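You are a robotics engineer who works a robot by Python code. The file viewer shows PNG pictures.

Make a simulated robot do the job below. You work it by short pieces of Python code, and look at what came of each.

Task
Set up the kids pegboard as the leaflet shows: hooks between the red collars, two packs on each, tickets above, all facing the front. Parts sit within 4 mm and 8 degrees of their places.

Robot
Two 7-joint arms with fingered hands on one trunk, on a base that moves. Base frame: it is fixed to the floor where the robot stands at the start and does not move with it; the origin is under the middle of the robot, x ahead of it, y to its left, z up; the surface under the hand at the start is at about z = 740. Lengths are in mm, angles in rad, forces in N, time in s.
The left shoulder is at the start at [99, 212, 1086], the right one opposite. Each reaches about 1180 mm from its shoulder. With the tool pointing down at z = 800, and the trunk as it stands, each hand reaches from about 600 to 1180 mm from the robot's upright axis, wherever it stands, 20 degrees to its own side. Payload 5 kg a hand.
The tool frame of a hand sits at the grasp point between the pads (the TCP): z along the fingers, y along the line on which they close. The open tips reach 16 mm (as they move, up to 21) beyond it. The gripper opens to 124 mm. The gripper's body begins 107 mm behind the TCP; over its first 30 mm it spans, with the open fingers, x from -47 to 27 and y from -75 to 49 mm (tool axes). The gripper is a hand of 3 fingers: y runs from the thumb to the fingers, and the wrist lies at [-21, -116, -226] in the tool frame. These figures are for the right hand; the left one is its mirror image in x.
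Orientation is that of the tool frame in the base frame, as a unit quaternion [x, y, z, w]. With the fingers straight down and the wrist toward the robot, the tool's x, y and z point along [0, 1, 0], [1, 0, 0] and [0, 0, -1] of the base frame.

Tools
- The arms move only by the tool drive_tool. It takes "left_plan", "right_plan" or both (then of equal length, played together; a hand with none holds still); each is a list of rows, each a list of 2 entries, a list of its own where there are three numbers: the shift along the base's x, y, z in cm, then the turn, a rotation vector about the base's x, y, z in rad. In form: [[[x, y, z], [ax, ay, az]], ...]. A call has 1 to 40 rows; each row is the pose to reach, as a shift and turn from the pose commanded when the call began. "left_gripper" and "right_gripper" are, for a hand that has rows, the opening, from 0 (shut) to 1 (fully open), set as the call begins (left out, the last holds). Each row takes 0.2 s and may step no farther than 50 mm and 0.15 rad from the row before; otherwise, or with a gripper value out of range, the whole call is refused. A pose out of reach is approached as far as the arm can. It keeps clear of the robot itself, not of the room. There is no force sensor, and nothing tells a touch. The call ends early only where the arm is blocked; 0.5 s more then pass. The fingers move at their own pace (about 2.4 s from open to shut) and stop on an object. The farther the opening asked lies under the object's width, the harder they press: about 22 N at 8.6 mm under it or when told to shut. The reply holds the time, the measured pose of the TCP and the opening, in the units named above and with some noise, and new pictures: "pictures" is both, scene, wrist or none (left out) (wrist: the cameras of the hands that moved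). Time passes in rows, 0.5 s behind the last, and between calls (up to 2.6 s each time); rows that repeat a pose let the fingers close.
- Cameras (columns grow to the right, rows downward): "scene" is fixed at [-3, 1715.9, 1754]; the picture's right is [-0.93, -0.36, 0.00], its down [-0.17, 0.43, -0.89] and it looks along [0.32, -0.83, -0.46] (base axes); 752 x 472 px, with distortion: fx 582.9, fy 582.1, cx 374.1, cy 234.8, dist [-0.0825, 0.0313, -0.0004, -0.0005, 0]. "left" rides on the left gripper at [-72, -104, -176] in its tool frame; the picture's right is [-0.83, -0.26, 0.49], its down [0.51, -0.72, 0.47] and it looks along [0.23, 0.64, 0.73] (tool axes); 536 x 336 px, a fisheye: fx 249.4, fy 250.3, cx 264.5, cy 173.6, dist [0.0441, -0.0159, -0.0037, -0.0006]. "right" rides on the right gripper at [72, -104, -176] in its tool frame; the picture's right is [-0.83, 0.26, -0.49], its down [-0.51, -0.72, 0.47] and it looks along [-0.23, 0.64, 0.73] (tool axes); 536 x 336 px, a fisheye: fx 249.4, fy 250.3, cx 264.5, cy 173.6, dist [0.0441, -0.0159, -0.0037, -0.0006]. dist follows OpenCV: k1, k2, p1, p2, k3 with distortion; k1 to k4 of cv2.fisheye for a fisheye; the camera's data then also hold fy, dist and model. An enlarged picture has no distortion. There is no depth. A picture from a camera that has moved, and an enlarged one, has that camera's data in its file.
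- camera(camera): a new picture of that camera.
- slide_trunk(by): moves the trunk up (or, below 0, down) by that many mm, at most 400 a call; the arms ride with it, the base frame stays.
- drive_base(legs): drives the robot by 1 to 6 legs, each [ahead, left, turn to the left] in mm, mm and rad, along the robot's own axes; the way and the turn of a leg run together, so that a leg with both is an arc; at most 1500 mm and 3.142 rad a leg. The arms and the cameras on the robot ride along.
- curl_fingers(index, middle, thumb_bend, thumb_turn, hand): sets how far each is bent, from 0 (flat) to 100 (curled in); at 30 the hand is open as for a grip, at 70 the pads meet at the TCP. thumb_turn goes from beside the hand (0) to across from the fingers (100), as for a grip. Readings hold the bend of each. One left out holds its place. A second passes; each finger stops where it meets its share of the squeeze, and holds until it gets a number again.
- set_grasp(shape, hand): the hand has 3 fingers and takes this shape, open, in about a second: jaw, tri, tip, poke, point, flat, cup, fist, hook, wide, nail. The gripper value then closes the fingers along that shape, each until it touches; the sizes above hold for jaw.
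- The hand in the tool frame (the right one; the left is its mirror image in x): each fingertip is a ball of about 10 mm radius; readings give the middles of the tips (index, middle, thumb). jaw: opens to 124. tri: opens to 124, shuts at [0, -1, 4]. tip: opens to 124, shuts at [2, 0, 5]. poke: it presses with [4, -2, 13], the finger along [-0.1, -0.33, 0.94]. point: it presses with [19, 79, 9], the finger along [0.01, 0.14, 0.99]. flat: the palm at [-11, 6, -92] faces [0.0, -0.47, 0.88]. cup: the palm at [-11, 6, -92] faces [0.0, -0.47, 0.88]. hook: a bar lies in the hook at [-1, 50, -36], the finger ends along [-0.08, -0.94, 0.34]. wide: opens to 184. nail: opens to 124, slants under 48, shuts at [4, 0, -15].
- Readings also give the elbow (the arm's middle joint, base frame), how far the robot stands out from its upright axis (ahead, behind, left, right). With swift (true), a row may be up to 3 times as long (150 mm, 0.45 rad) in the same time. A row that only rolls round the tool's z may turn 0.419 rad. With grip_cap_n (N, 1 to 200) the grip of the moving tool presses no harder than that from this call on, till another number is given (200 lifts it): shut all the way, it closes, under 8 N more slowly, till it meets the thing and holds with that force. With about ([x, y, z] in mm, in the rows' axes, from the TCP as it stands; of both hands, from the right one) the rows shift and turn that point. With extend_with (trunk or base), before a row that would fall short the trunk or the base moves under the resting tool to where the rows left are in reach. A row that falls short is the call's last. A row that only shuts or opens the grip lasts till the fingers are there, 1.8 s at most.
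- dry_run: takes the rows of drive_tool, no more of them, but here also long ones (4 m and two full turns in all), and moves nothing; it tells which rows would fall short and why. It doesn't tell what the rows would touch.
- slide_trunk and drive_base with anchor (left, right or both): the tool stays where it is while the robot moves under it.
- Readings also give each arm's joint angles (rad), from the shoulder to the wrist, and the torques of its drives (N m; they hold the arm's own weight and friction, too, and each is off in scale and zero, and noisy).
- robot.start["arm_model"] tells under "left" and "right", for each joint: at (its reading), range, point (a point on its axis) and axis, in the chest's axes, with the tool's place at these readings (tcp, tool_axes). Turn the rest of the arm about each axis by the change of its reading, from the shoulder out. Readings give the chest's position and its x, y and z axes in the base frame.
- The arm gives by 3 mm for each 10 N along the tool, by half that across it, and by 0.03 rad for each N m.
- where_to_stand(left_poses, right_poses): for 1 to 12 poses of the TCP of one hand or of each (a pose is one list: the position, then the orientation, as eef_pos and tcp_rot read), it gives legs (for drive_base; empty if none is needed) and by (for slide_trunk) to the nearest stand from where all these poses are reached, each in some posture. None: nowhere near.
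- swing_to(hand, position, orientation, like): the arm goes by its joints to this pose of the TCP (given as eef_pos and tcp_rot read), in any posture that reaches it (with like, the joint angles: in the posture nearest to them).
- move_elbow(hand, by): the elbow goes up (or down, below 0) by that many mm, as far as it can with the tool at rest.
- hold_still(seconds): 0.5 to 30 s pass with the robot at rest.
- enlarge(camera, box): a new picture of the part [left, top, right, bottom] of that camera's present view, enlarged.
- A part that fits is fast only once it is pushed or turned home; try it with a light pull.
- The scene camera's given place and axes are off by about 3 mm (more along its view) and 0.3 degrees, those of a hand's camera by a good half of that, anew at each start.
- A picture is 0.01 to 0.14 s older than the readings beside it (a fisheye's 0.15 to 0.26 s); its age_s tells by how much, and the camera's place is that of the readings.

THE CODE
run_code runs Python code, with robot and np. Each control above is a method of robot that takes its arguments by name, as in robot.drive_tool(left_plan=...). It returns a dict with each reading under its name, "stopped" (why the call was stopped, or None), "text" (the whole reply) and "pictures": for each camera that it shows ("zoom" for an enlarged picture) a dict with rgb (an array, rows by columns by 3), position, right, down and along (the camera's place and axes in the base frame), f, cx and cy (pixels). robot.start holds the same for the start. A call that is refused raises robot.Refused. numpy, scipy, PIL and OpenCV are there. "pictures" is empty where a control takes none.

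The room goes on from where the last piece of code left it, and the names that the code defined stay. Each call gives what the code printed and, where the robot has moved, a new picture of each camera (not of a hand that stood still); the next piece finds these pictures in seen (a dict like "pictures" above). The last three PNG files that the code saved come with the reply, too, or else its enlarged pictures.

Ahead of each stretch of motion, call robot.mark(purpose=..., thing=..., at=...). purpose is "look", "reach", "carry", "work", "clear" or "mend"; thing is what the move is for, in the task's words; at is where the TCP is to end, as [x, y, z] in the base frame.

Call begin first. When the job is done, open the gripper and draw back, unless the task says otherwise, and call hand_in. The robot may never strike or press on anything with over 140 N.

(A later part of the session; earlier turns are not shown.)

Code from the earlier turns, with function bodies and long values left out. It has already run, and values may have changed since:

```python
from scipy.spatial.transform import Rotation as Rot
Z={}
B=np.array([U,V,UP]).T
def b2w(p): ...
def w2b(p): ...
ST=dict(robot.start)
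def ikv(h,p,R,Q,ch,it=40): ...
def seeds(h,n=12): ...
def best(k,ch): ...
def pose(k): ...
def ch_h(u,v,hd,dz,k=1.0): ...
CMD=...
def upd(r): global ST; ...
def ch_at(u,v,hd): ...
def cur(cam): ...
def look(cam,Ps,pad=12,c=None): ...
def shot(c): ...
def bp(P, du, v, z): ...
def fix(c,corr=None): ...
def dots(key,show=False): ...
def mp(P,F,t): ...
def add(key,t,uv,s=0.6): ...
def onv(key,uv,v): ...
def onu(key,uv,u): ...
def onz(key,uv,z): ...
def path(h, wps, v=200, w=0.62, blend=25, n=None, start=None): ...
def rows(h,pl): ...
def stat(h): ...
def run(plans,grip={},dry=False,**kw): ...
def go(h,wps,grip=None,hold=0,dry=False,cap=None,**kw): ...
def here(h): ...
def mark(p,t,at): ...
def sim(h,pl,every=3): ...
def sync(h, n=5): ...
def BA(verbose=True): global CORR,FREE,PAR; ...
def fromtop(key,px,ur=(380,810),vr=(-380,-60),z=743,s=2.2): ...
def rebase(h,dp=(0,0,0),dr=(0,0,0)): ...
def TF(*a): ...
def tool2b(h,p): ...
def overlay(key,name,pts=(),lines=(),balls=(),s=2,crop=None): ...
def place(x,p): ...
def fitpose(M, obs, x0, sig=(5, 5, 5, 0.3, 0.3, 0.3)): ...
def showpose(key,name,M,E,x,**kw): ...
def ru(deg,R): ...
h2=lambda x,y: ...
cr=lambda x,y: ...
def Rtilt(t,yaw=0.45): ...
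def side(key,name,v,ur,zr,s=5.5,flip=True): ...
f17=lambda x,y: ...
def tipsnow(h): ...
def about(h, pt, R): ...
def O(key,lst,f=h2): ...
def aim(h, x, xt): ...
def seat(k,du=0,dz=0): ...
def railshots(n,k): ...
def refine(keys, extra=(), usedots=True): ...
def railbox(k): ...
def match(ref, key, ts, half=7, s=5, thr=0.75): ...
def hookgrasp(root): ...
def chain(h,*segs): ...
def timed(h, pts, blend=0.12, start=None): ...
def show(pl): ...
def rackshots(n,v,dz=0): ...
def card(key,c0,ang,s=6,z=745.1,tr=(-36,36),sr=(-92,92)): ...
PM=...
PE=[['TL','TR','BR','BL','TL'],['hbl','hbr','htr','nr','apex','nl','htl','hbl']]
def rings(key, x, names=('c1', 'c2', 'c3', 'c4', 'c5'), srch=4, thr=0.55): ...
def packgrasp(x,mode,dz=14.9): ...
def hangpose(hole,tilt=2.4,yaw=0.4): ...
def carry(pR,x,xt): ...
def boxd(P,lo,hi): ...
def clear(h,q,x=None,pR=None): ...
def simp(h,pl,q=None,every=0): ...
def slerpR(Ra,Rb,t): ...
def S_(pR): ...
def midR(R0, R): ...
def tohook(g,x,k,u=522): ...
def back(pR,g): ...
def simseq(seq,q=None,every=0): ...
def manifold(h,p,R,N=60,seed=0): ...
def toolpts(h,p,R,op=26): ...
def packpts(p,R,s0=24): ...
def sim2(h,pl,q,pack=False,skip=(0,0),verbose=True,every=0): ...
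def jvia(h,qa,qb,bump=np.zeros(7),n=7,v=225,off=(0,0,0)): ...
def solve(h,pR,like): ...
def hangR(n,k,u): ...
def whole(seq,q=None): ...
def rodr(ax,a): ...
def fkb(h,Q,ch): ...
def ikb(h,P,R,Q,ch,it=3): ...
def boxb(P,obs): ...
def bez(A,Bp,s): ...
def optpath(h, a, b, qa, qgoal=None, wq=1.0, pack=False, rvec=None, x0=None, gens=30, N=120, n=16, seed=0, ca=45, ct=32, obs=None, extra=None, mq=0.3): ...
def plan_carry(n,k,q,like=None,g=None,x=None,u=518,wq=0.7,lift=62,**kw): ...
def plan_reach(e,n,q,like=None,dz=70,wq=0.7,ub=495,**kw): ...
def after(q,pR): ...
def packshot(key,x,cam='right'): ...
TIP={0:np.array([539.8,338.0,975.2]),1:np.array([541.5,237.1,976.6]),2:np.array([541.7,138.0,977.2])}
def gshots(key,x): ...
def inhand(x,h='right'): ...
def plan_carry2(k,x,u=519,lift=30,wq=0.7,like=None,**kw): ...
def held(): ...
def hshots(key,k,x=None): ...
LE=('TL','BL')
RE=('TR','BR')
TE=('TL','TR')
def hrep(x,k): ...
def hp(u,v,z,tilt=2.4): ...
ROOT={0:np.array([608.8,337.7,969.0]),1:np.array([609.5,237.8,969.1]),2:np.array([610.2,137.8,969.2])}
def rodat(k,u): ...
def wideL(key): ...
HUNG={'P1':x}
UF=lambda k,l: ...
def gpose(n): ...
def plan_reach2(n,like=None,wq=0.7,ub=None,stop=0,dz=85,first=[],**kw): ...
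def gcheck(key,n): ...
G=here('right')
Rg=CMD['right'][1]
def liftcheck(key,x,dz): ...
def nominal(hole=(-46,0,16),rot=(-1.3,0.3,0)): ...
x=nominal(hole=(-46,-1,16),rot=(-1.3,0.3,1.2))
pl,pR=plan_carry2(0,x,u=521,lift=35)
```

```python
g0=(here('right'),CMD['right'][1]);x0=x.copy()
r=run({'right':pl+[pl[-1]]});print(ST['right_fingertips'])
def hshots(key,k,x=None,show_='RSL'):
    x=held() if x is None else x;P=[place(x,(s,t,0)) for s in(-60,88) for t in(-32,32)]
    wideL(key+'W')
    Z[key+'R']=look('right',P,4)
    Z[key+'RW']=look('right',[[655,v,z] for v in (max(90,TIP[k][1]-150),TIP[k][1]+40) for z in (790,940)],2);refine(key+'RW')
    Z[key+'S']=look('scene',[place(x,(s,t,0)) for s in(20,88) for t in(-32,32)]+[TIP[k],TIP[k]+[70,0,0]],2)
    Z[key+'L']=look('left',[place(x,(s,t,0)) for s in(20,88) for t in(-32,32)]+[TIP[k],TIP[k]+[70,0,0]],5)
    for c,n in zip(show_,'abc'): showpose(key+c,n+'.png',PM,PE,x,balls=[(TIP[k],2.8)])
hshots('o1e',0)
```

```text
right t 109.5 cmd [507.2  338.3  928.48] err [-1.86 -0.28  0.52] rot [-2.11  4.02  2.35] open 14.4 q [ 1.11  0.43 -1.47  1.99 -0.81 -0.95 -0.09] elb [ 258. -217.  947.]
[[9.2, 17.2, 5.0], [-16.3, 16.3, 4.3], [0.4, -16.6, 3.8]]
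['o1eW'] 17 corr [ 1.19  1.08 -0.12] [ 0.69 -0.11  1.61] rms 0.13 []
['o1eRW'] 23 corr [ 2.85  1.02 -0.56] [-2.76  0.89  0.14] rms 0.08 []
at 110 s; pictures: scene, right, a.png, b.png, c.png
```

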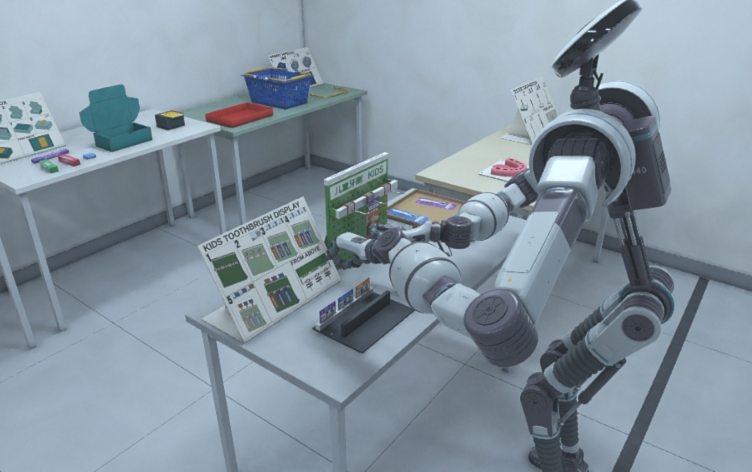

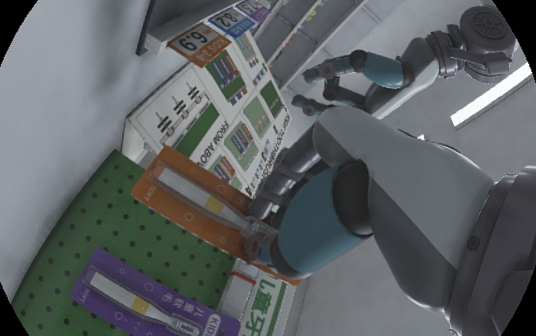

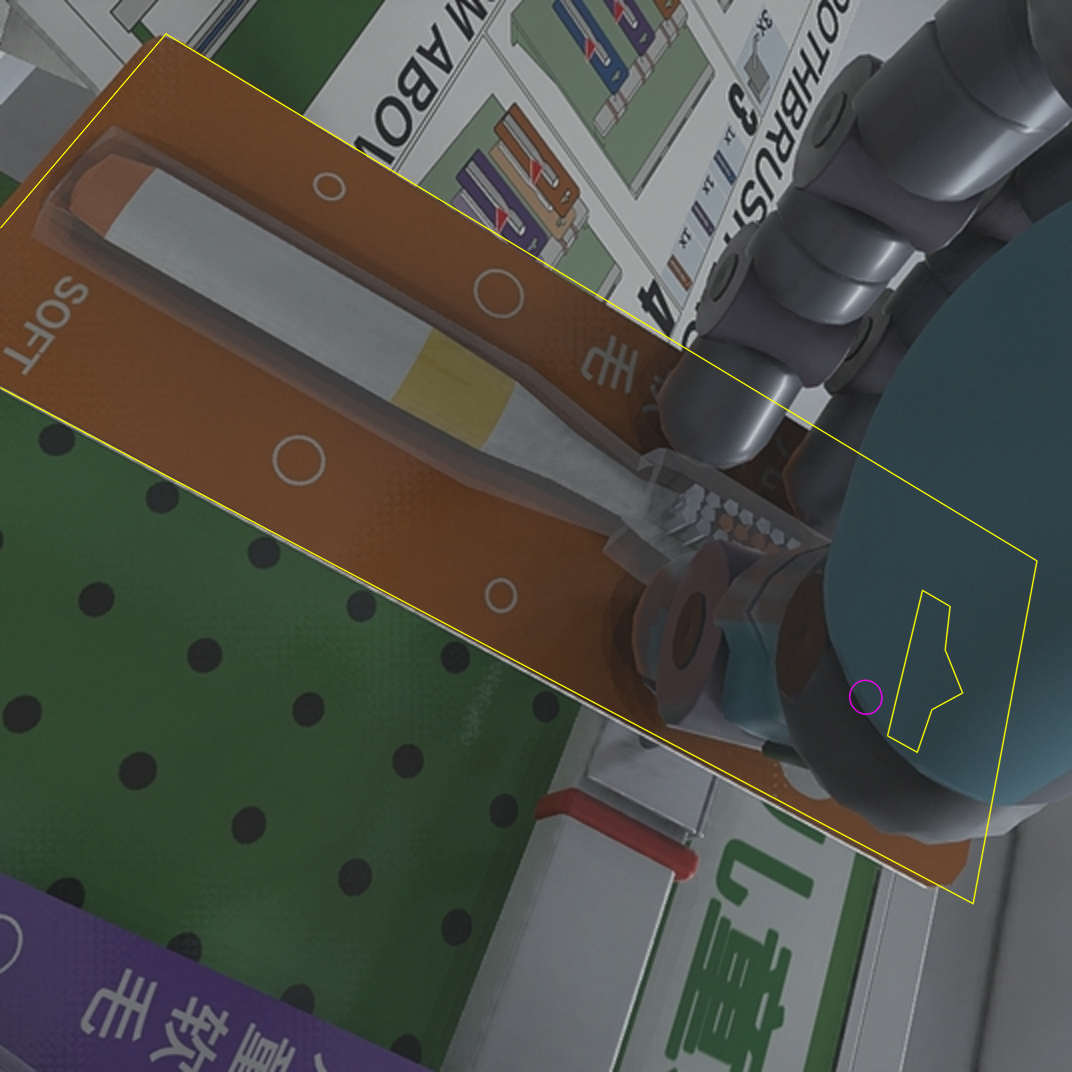

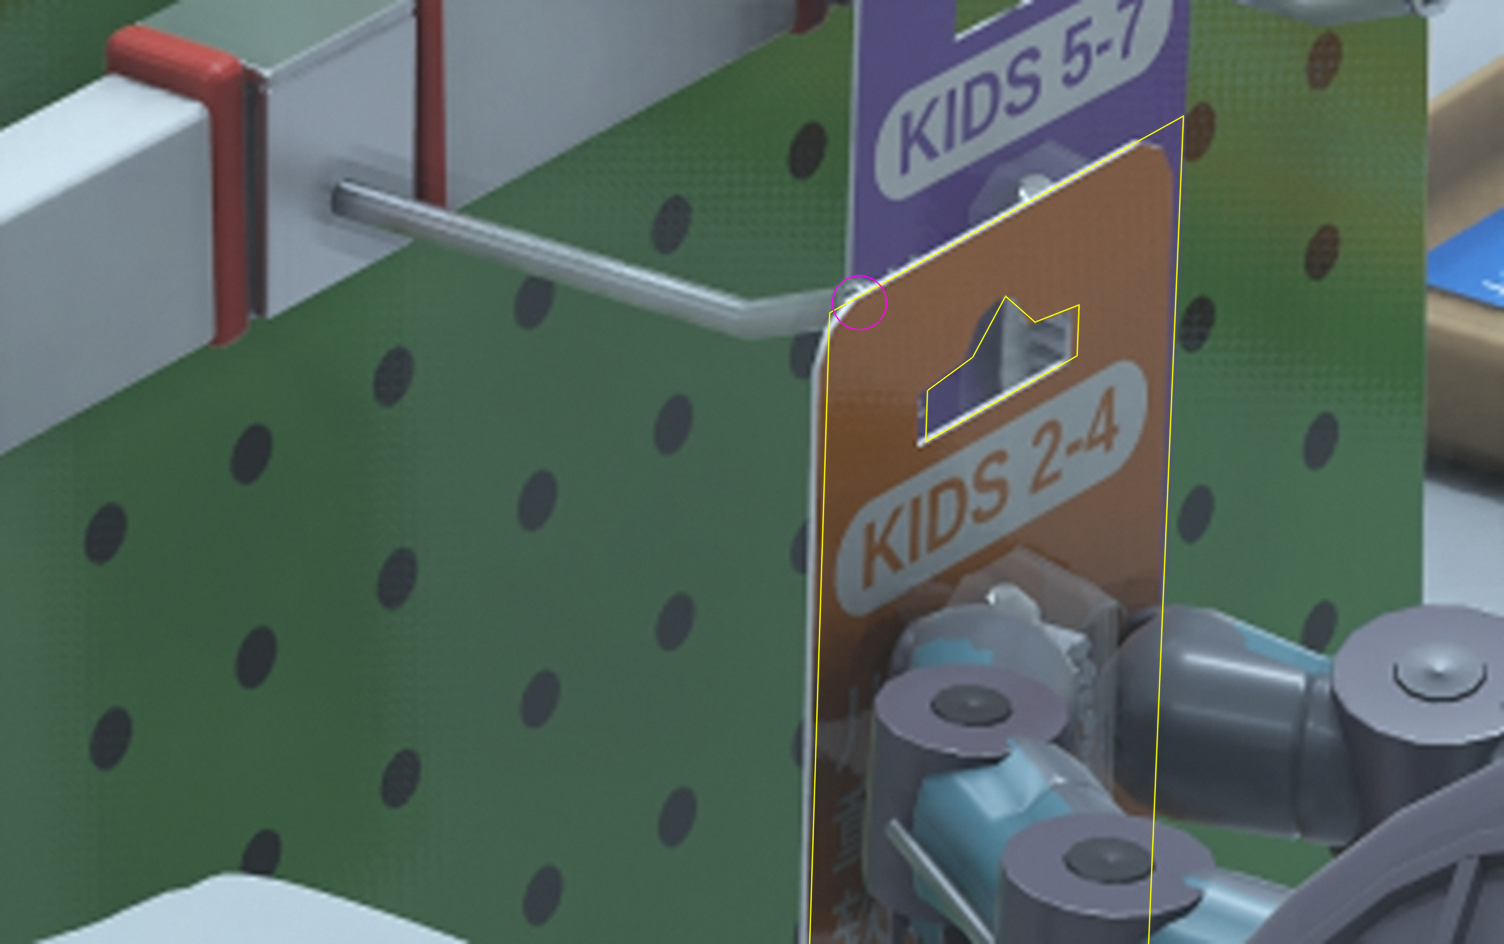

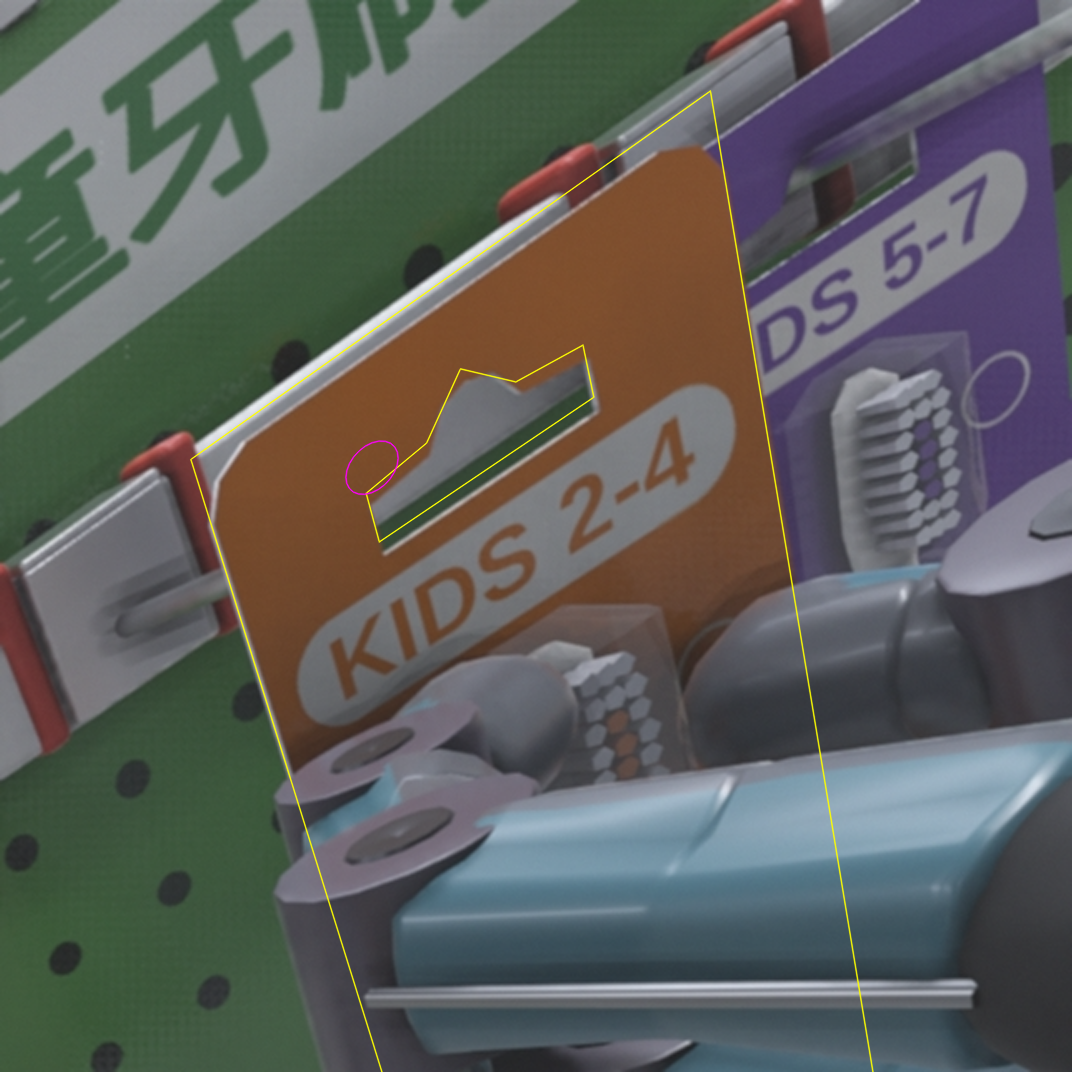

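```python
x=held()
ob=rings('o1eR',x,srch=5)+O('o1eS',[('hbl',(919,447)),('htl',(921,396)),('hbr',(1070,362)),(LE,(823,380)),(LE,(808,900)),(RE,(1173,190)),(RE,(1160,580)),(TE,(880,283)),(TE,(1120,152))])+O('o1eL',[('hbl',(384,556)),('hbr',(599,412)),('htl',(369,503)),('htr',(587,357)),(LE,(220,520)),(LE,(290,770)),(RE,(730,190)),(RE,(790,570)),(TE,(270,428)),(TE,(640,167))])
x=fitpose(PM,ob,x,sig=(9,9,9,.1,.1,.1));inhand(x);hrep(x,0)
def threadplan(k,l,short=2.0,dv=0):
    t=TIP[k];uf=UF(k,l)-short;ra=rodat(k,t[0]+15);rb=rodat(k,uf)
    W=[(hp(t[0]-8,t[1]+dv,t[2]+0.5),30),(hp(t[0]+1,t[1]+dv,t[2]+0.5),25),(hp(ra[0],ra[1]+dv,ra[2]+1.2),30),(hp(uf-3,rb[1]+dv,rb[2]+0.3),50),(hp(uf,rb[1]+dv,rb[2]-2.4),12)]
    pl=timed('right',[(a[0],a[1],v) for a,v in W],blend=0.08);show(pl);return pl
g0=(here('right'),CMD['right'][1]);x0=x.copy();pl=threadplan(0,0)
```

```text
pos [524.55 337.52 903.21] rot deg [  0.87 -91.51  -0.18] sd [0.41 0.28 0.21] [0.41 0.42 0.4 ] res [0.36 0.42 0.17 0.43 0.14 0.12 0.21 0.14 0.04 0.11 0.02 0.1  0.23 0.6  0.32 0.23 0.14 0.56 0.07 0.29 0.03 1.11 0.61]
in hand: hole [-44.17  -2.24  17.64] rot [-1.33  1.19  1.85]
hole [522.7  336.7  973.48] hang [522.59 336.65 977.47] tip [539.8 338.  975.2] tilt 1.5 roll -0.7 yaw 0.4
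13 rows [(510, 339, 929), (516, 339, 930), (521, 339, 930), (525, 339, 930), (530, 339, 929), (535, 339, 927), (542, 339, 925), (550, 339, 925), (560, 339, 925), (568, 339, 924), (573, 339, 923), (574, 339, 922), (575, 339, 921)]
at 110 s; pictures: none, as the robot has not moved
```

```python
r=run({'right':pl+[pl[-1]]});hshots('o1g',0)
```

```text
right t 112.4 cmd [574.65 338.88 921.43] err [-0.08 -0.31  0.87] rot [ 0.51 -0.18  2.99] open 14.4 q [ 1.17  0.42 -1.44  1.85 -0.81 -0.84 -0.02] elb [ 277. -210.  963.]
['o1gW'] 8 corr [ 1.82  1.18 -0.03] [ 0.66 -0.14  1.04] rms 0.12 []
['o1gRW'] 17 corr [ 0.85  0.81 -1.44] [-1.4  -0.26 -0.16] rms 0.08 []
at 112 s; pictures: scene, right, a.png, b.png, c.png
```

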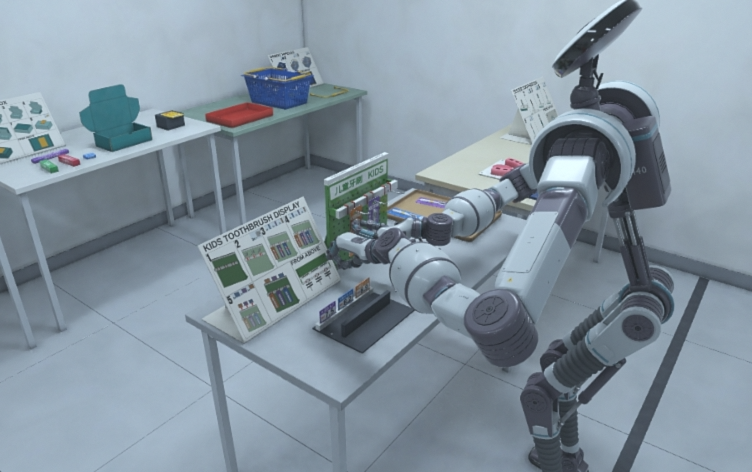

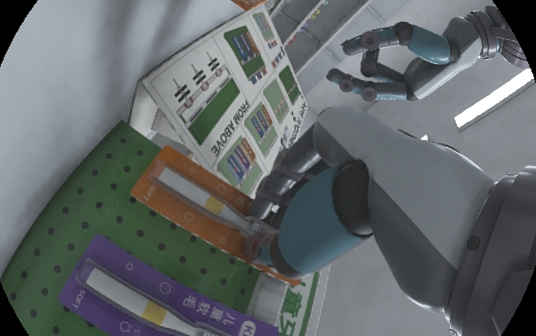

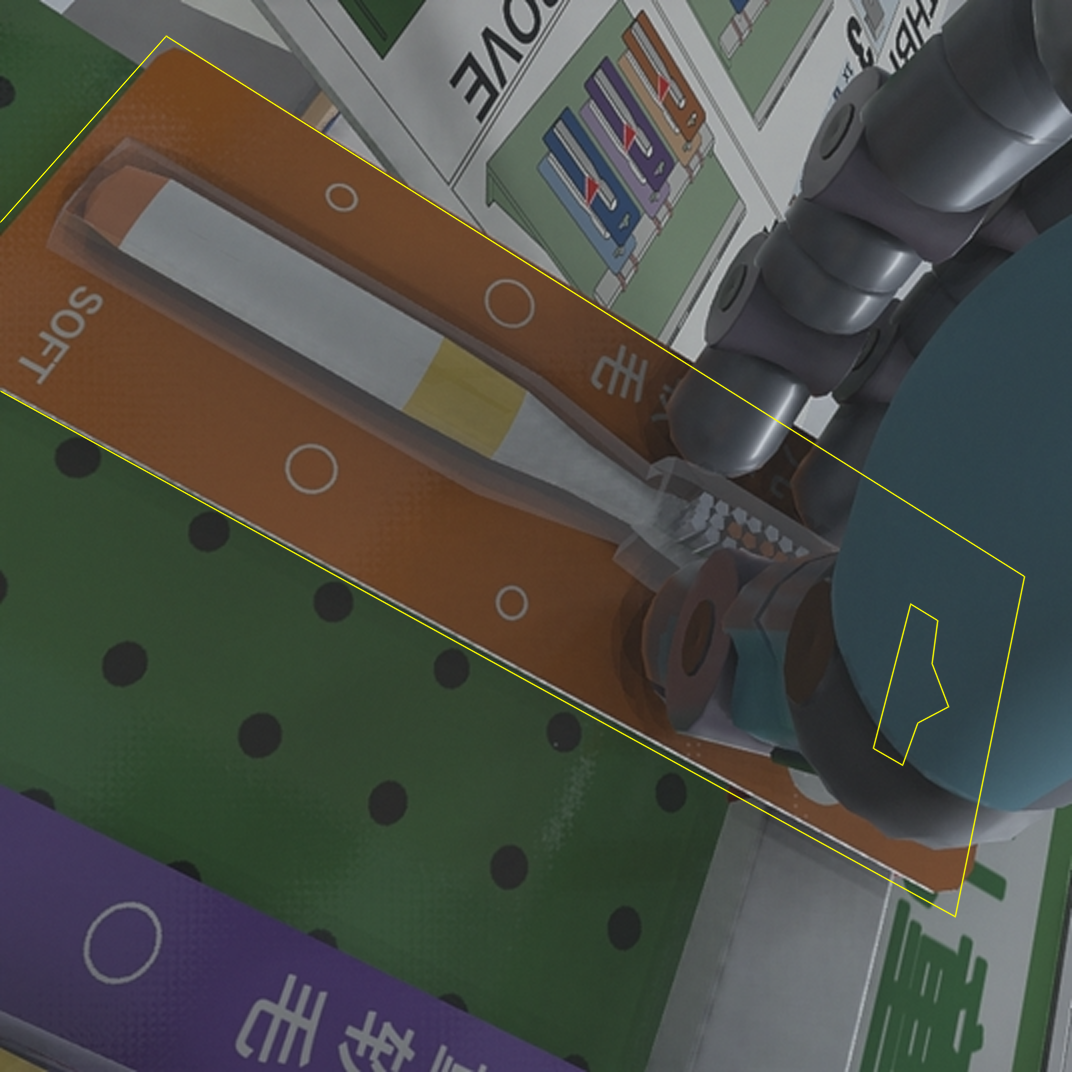

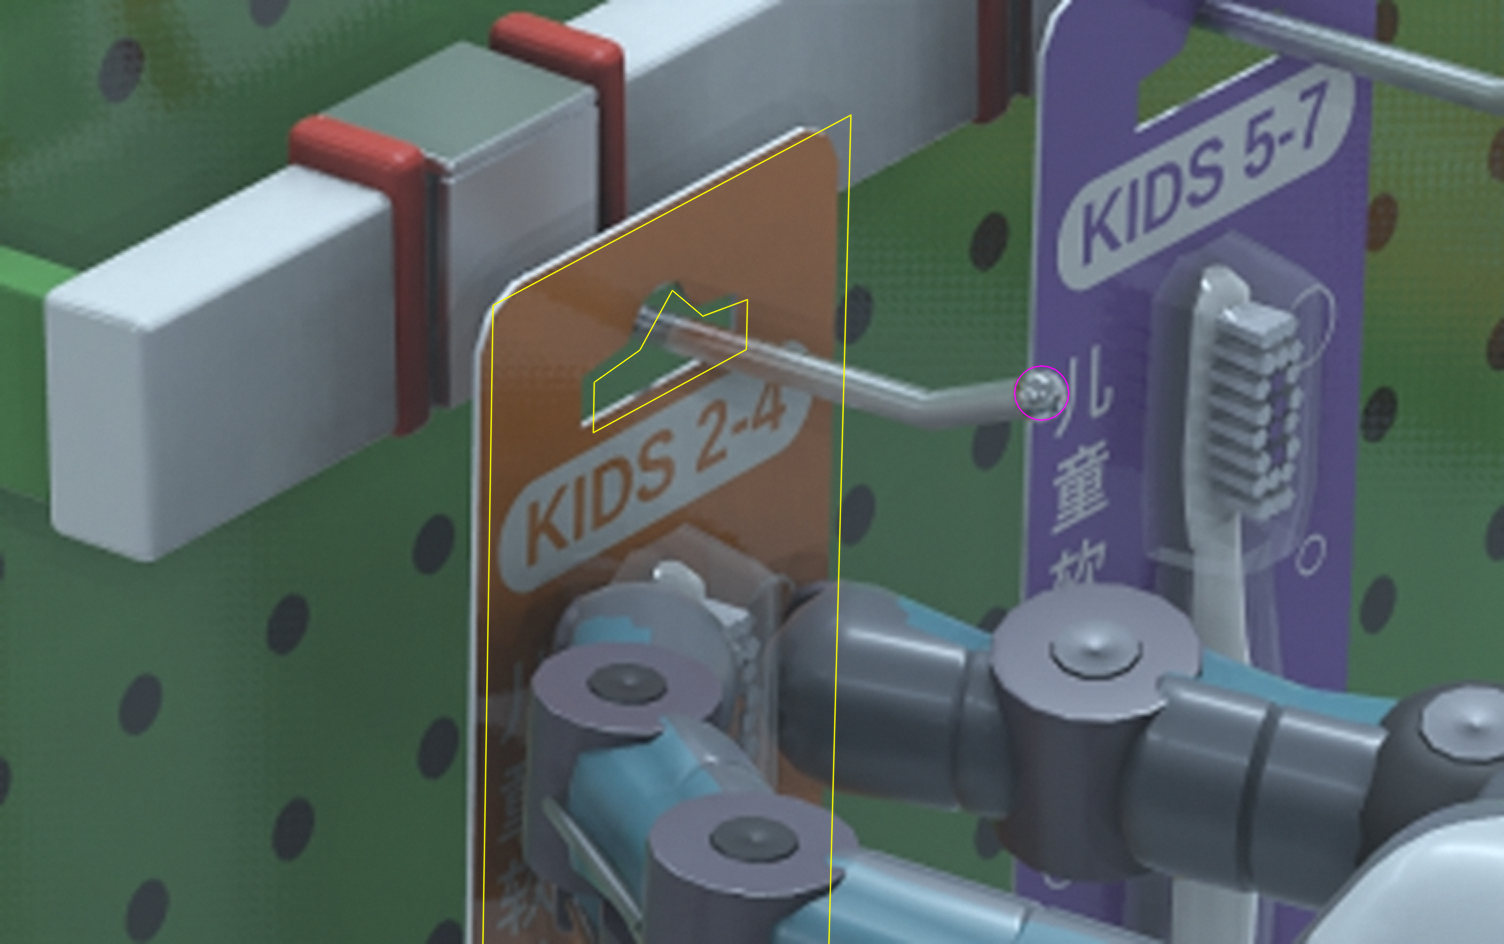

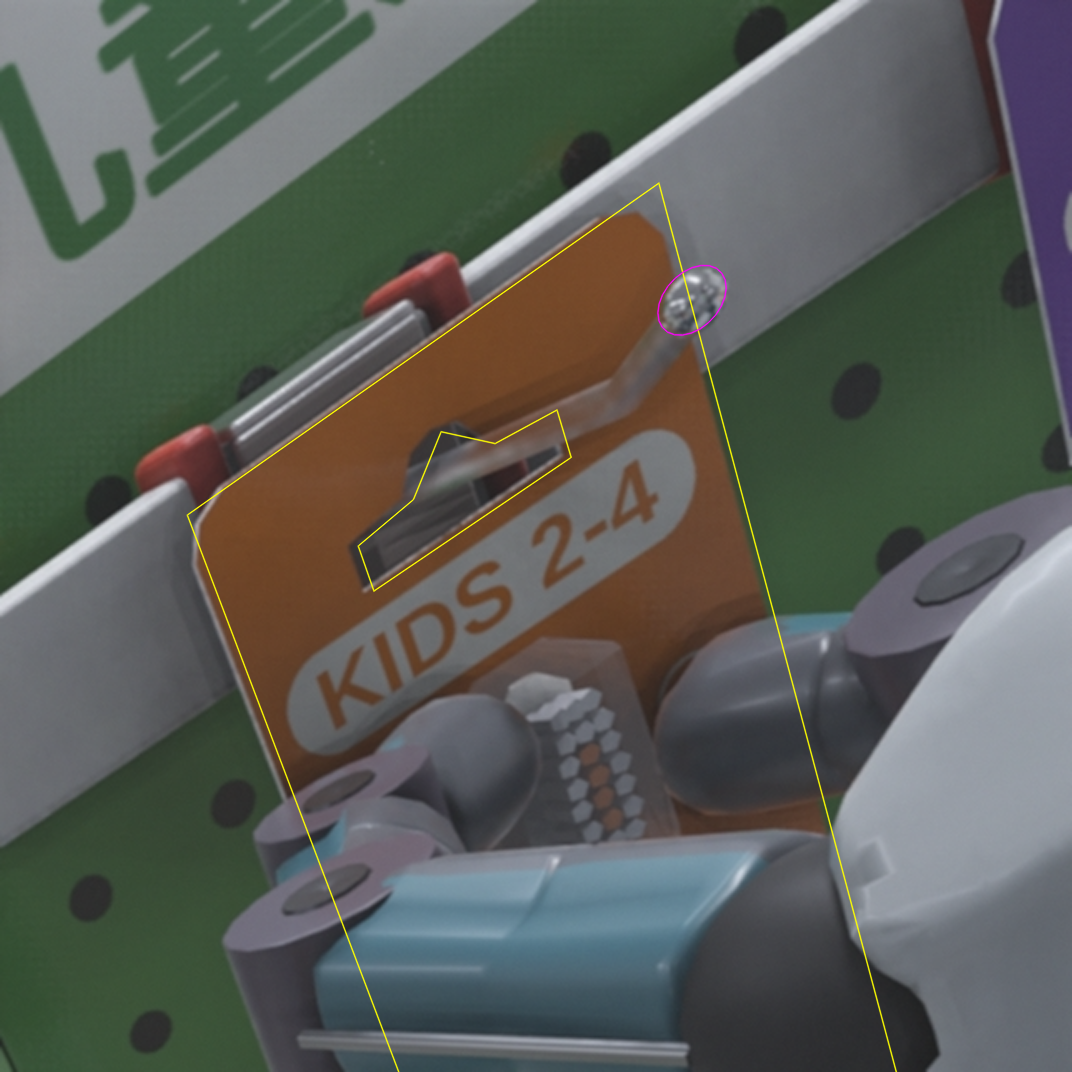

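```python
x=held()
ob=rings('o1gR',x,srch=5)+O('o1gS',[('hbl',(582,431)),('htl',(583,379)),(LE,(481,360)),(LE,(476,900)),(RE,(837,180)),(RE,(829,560)),(TE,(540,277)),(TE,(790,140))])+O('o1gL',[('hbl',(363,593)),('htl',(349,548)),('hbr',(562,456)),(LE,(200,560)),(LE,(290,790)),(RE,(668,255)),(RE,(765,610)),(TE,(240,478)),(TE,(590,228))])
x=fitpose(PM,ob,x,sig=(9,9,9,.1,.1,.1));inhand(x);hrep(x,0);print(rodat(0,UF(0,0)),UF(0,0))
```

```text
pos [592.44 338.63 896.98] rot deg [  0.35 -92.16   0.47] sd [0.45 0.29 0.23] [0.49 0.47 0.46] res [0.47 0.64 0.26 0.67 0.35 0.29 0.26 0.16 0.31 0.29 0.41 0.12 0.18 0.22 0.22 0.59 0.76 0.19 0.18 0.65 0.37]
in hand: hole [-44.74  -1.33  17.99] rot [-1.45  1.43  1.77]
hole [589.78 338.7  967.23] hang [589.63 338.71 971.23] tip [539.8 338.  975.2] tilt 2.2 roll 0.1 yaw 0.5
[591.45 337.78 969.06] 591.45
at 112 s; pictures: none, as the robot has not moved
```

```python
G=here('right')+[0,-0.7,-2.0]
r=run({'right':[(b2w(G),CMD['right'][1])]})
def retreat(): 
    E=here('right');return [(E+[-6,0,0],None,30)]
pl,g=plan_reach2('B1',ub=497,first=retreat(),stop=0,dz=80,gens=36,N=140)
print(len(pl))
```

```text
right t 112.9 cmd [574.65 338.18 919.43] err [-0.87  0.58  0.57] rot [ 0.51 -0.18  2.99] open 14.4 q [ 1.16  0.42 -1.44  1.85 -0.81 -0.84 -0.01] elb [ 273. -211.  964.]
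  cost 29.4 margin 0.26 arm 40 tool 32 x [-1.03 -1.57 -0.63 -0.3  -0.21 -0.21 -0.06 -0.2   0.18  0.61 -0.15 -0.28]
n 35 err 0.0 margin 0.23 dq 0.15 | arm 40 wrist-board r33 | tool 29 fing-packs r11 q [ 1.99  0.49 -2.33  1.32 -1.75  1.37 -0.56] elb [ 400. -237. 1270.]
35 rows [(571, 338, 919), (556, 338, 919), (529, 338, 919), (505, 332, 918), (494, 308, 911), (491, 275, 902), (490, 243, 893), (490, 211, 885), (492, 181, 877), (496, 152, 870), (501, 124, 864), (509, 99, 859), (518, 76, 855), (529, 55, 851), (540, 35, 849), (553, 18, 847), (565, 3, 845), (577, -12, 844), (589, -25, 844), (601, -37, 843), (612, -49, 843), (623, -60, 843), (633, -71, 843), (643, -81, 843), (652, -92, 843), (660, -102, 842), (668, -112, 842), (675, -122, 841), (680, -128, 829), (680, -129, 804), (680, -129, 783), (680, -129, 772), (680, -129, 766), (680, -129, 762), (680, -129, 762)]
35
at 113 s; pictures: scene
```

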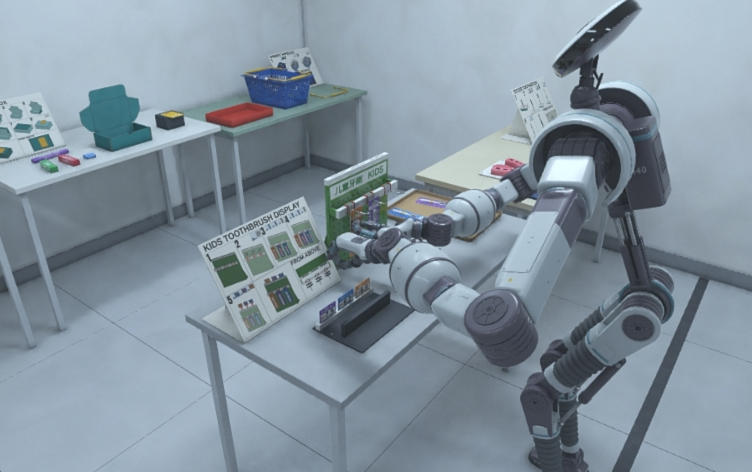

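```python
g=gpose('B1');rv0=Rot.from_matrix(g[1]@CMD['right'][1].T).as_rotvec();print(w2b(rv0),np.linalg.norm(rv0));rv1=rv0*(1-2*np.pi/np.linalg.norm(rv0))
plA=pl;qA,info=sim2('right',plA,np.array(ST['right_joint angles']),skip=(3,7),every=3)
plB,_=plan_reach2('B1',ub=497,first=retreat(),dz=80,gens=36,N=140,rvec=rv1);qB,info=sim2('right',plB,np.array(ST['right_joint angles']),skip=(3,7),every=3)
for nm,q in (('A',qA),('B',qB)):
    for sgn in (0,1):
        pR=hangR('B1',2,520);rv0=Rot.from_matrix(pR[1]@g[1].T).as_rotvec();rv_=rv0 if sgn==0 else rv0*(1-2*np.pi/np.linalg.norm(rv0))
        print(nm,w2b(rv_));p_,_=plan_carry('B1',2,q,rvec=rv_,gens=20,N=90);sim2('right',p_,q,True,skip=(4,3))
```

```text
[-2.29  0.04  2.15] 3.1387472701902652
   0 [571. 338. 919.] [ 1.16  0.42 -1.44  1.85 -0.82 -0.85 -0.02] m0.66 [ 276. -210.  960.] 56 hand-rods
   3 [505. 332. 918.] [ 1.11  0.45 -1.49  1.98 -0.85 -0.92 -0.08] m0.53 [ 256. -226.  948.] 69 cam-table
   6 [490. 243. 893.] [ 1.21  0.75 -1.6   2.09 -0.84 -0.61 -0.11] m0.42 [ 245. -350. 1025.] 67 cam-table
   9 [496. 152. 870.] [ 1.36  0.98 -1.68  2.08 -0.89 -0.18 -0.15] m0.43 [ 220. -432. 1112.] 69 cam-tray
   12 [518.  76. 855.] [ 1.6   1.08 -1.83  1.98 -0.94  0.23 -0.2 ] m0.53 [ 218. -460. 1184.] 96 hand-tray
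   15 [553.  18. 847.] [ 1.8   1.06 -1.93  1.84 -1.07  0.6  -0.22] m0.64 [ 241. -452. 1228.] 107 hand-tray
   18 [589. -25. 844.] [ 1.94  0.96 -2.    1.7  -1.2   0.91 -0.28] m0.57 [ 281. -421. 1259.] 129 hand-tray
   21 [623. -60. 843.] [ 2.03  0.83 -2.07  1.58 -1.35  1.15 -0.37] m0.49 [ 323. -376. 1287.] 137 wrist-board
   24 [652. -92. 843.] [ 2.08  0.69 -2.17  1.48 -1.5   1.32 -0.47] m0.39 [ 359. -323. 1308.] 93 wrist-board
   27 [ 675. -122.  841.] [ 2.11  0.56 -2.29  1.43 -1.68  1.43 -0.56] m0.28 [ 386. -271. 1320.] 49 wrist-board
   30 [ 680. -129.  783.] [ 2.03  0.5  -2.33  1.35 -1.75  1.39 -0.57] m0.23 [ 398. -243. 1285.] 40 wrist-board
   33 [ 680. -129.  762.] [ 1.99  0.49 -2.33  1.32 -1.75  1.37 -0.56] m0.23 [ 400. -237. 1270.] 40 wrist-board
n 35 err 0.0 margin 0.23 dq 0.15 | arm 40 wrist-board r33 | tool 29 fing-packs r11 q [ 1.99  0.49 -2.33  1.32 -1.75  1.37 -0.56] elb [ 400. -237. 1270.]
  cost 12.4 margin 0.29 arm 40 tool 32 x [-1.19 -3.08 -0.76  1.06 -1.57 -0.15  0.33  1.13  0.67  0.63 -0.11  2.98]
n 41 err 0.0 margin 0.25 dq 0.22 | arm 40 wrist-board r37 | tool 29 fing-packs r9 q [ 1.68  0.62 -1.75  1.32  0.99 -1.67  2.46] elb [ 359. -291. 1161.]
41 rows [(571, 338, 919), (555, 338, 919), (527, 338, 919), (503, 328, 917), (494, 295, 910), (491, 252, 901), (490, 209, 892), (492, 166, 884), (497, 124, 876), (505, 84, 868), (516, 46, 862), (531, 10, 856), (549, -23, 852), (570, -53, 848), (592, -76, 846), (612, -93, 845), (629, -105, 844), (642, -112, 844), (652, -117, 844), (660, -121, 844), (666, -123, 844), (671, -125, 844), (675, -126, 844), (678, -127, 844), (680, -128, 844), (682, -128, 844), (683, -129, 844), (684, -129, 844), (685, -129, 843), (685, -129, 843), (684, -129, 843), (683, -129, 843), (682, -129, 842), (681, -129, 841), (681, -129, 832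), (680, -129, 808), (680, -129, 785), (680, -129, 773), (680, -129, 766), (680, -129, 762), (680, -129, 762)]
   0 [571. 338. 919.] [ 1.16  0.42 -1.44  1.86 -0.82 -0.85 -0.02] m0.66 [ 276. -210.  960.] 56 hand-rods
   3 [503. 328. 917.] [ 1.09  0.45 -1.47  1.99 -0.84 -0.94 -0.06] m0.52 [ 251. -226.  944.] 70 cam-table
   6 [490. 209. 892.] [ 1.02  0.72 -1.38  2.17 -0.71 -0.82  0.22] m0.35 [ 200. -346.  977.] 80 cam-table
   9 [505.  84. 868.] [ 0.95  1.02 -1.22  2.19 -0.59 -0.5   0.64] m0.33 [ 138. -451. 1053.] 98 cam-table
   12 [549. -23. 852.] [ 0.93  1.18 -1.08  2.01 -0.44 -0.1   1.01] m0.50 [ 107. -494. 1110.] 111 cam-tray
   15 [612. -93. 845.] [ 1.44  1.22 -1.56  1.82 -0.15 -0.02  1.25] m0.69 [ 158. -495. 1183.] 135 hand-tray
   18 [ 652. -117.  844.] [ 1.81  1.14 -1.96  1.81  0.15 -0.3   1.37] m0.60 [ 209. -476. 1235.] 144 hand-tray
   21 [ 671. -125.  844.] [ 1.87  1.06 -1.98  1.82  0.37 -0.67  1.49] m0.59 [ 242. -453. 1243.] 144 cam-rail
   24 [ 680. -128.  844.] [ 1.86  0.97 -1.94  1.79  0.52 -1.03  1.68] m0.63 [ 277. -422. 1240.] 83 cam-rail
   27 [ 684. -129.  844.] [ 1.85  0.86 -1.88  1.72  0.68 -1.32  1.9 ] m0.68 [ 310. -387. 1232.] 53 cam-board
   30 [ 684. -129.  843.] [ 1.82  0.77 -1.82  1.6   0.84 -1.55  2.13] m0.46 [ 336. -351. 1220.] 47 cam-board
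   33 [ 681. -129.  841.] [ 1.78  0.69 -1.75  1.47  0.99 -1.73  2.37] m0.28 [ 354. -320. 1205.] 42 wrist-board
   36 [ 680. -129.  785.] [ 1.71  0.64 -1.74  1.35  1.01 -1.7   2.46] m0.30 [ 359. -298. 1173.] 40 wrist-board
   39 [ 680. -129.  762.] [ 1.68  0.62 -1.75  1.32  0.99 -1.67  2.46] m0.33 [ 359. -291. 1162.] 40 wrist-board
n 41 err 0.0 margin 0.25 dq 0.22 | arm 40 wrist-board r37 | tool 29 fing-packs r9 q [ 1.68  0.62 -1.75  1.32  0.99 -1.67  2.46] elb [ 359. -291. 1161.]
A [-2.27 -0.02  2.17]
  cost 127.9 margin 0.00 arm 80 tool 42 x [-4.63 -0.35  1.95 -2.1   4.32  2.84  3.65  0.43  1.5  -1.16  3.04 -1.87]
n 44 err 239.0 margin 0.01 dq 0.20 | arm 40 wrist-board r0 | tool 40 pack-rods r40 q [ 2.35 -0.14 -2.56  2.27 -2.85  1.76 -2.03] elb [ 388.   50. 1430.]
A [ 2.27  0.02 -2.18]
  cost 8.7 margin 0.29 arm 75 tool 34 x [-0.02 -0.13  0.14 -0.19 -0.12  0.02  0.42 -0.33 -0.34 -0.33 -0.05  0.22]
n 31 err 0.0 margin 0.23 dq 0.14 | arm 40 wrist-board r0 | tool 34 pack-packs r21 q [ 1.25  0.89 -1.66  2.19 -1.   -0.88  0.3 ] elb [ 225. -401. 1065.]
B [-2.27 -0.02  2.17]
  cost 10.3 margin 0.29 arm 47 tool 32 x [ 0.79 -0.74 -0.28  0.37 -2.29 -0.44  0.96  0.07  1.28  0.3   0.71  0.47]
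n 34 err 0.0 margin 0.29 dq 0.15 | arm 40 wrist-board r0 | tool 28 pack-rods r29 q [ 1.72  0.77 -2.21  2.19 -0.96 -1.18  0.53] elb [ 322. -355. 1172.]
B [ 2.27  0.02 -2.18]
  cost 23.9 margin 0.29 arm 68 tool 31 x [ 0.34  0.34 -0.12 -0.58 -0.25 -0.11  0.69 -0.32  0.1  -0.55 -0.49  0.7 ]
n 31 err 0.0 margin 0.29 dq 0.11 | arm 40 wrist-board r0 | tool 32 pack-packs r23 q [ 0.48  0.65 -0.73  2.19  2.47  0.38  2.71] elb [  29. -342.  893.]
at 113 s; pictures: none, as the robot has not moved
```

```python
def release(name,k,ub=500):
    E=here('right');mark('clear',name,(ub,E[1],E[2]))
    pl=[CMD['right']]+timed('right',[(E+[-6,0,0],None,30),((ub,E[1],E[2]),None,160)]);show(pl)
    return run({'right':pl},{'right':0.22})
def hungcheck(key,k,l,show=True):
    x=hangpose([UF(k,l),ROOT[k][1],964.3]);wideL(key+'W');P=[place(x,(s,t,0)) for s in(-70,88) for t in(-32,32)];ob=[]
    for c,cam,pad in (('S','scene',2),('L','left',4),('R','right',4)):
        try: Z[key+c]=look(cam,P,pad)
        except Exception as e_: print(cam,'no view');continue
        if c=='R':
            try: refine(key+'R')
            except Exception as e_: print('no dots');continue
        o=rings(key+c,x,srch=5,thr=0.5);print(cam,[a[1] for a in o]);ob+=o
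    x1=fitpose(PM,ob,x,sig=(9,9,9,.1,.1,.1));hrep(x1,k);print('centre minus nominal',x1[:3]-x[:3])
    if show:
        for c,n in zip('SLR','abc'):
            if key+c in Z: showpose(key+c,n+'.png',PM,PE,x1,balls=[(TIP[k],2.8)])
    return x1
r=release('first orange pack',0)
HUNG['O1']=hungcheck('o1h',0,0)
```

```text
6 rows [(575, 338, 919), (571, 338, 919), (554, 338, 919), (526, 338, 919), (505, 338, 919), (500, 338, 919)]
right t 115.3 cmd [500.   338.18 919.43] err [-0.91 -0.53  0.37] rot [ 0.51 -0.18  2.99] open 27.0 q [ 1.1   0.43 -1.49  1.98 -0.85 -0.95 -0.08] elb [ 253. -216.  942.]
['o1hW'] 11 corr [1.77 0.59 0.28] [ 0.57 -0.06  1.2 ] rms 0.13 []
scene ['c2']
left ['c1', 'c3', 'c5']
['o1hR'] 6 corr [2.39 5.2  0.19] [-1.71  0.85 -0.45] rms 0.04 []
right ['c1', 'c2', 'c3', 'c4', 'c5']
pos [594.05 338.98 893.64] rot deg [  2.65 -93.04   3.08] sd [0.52 0.26 0.19] [1.78 1.43 1.75] res [1.57 0.59 0.13 0.59 0.12 0.3  0.37 0.49 0.23]
hole [590.28 339.2  963.84] hang [590.06 339.21 967.83] tip [539.8 338.  975.2] tilt 3.1 roll 0.2 yaw 3.6
centre minus nominal [-0.34  1.26 -0.42]
at 115 s; pictures: scene, right, a.png, b.png, c.png
```

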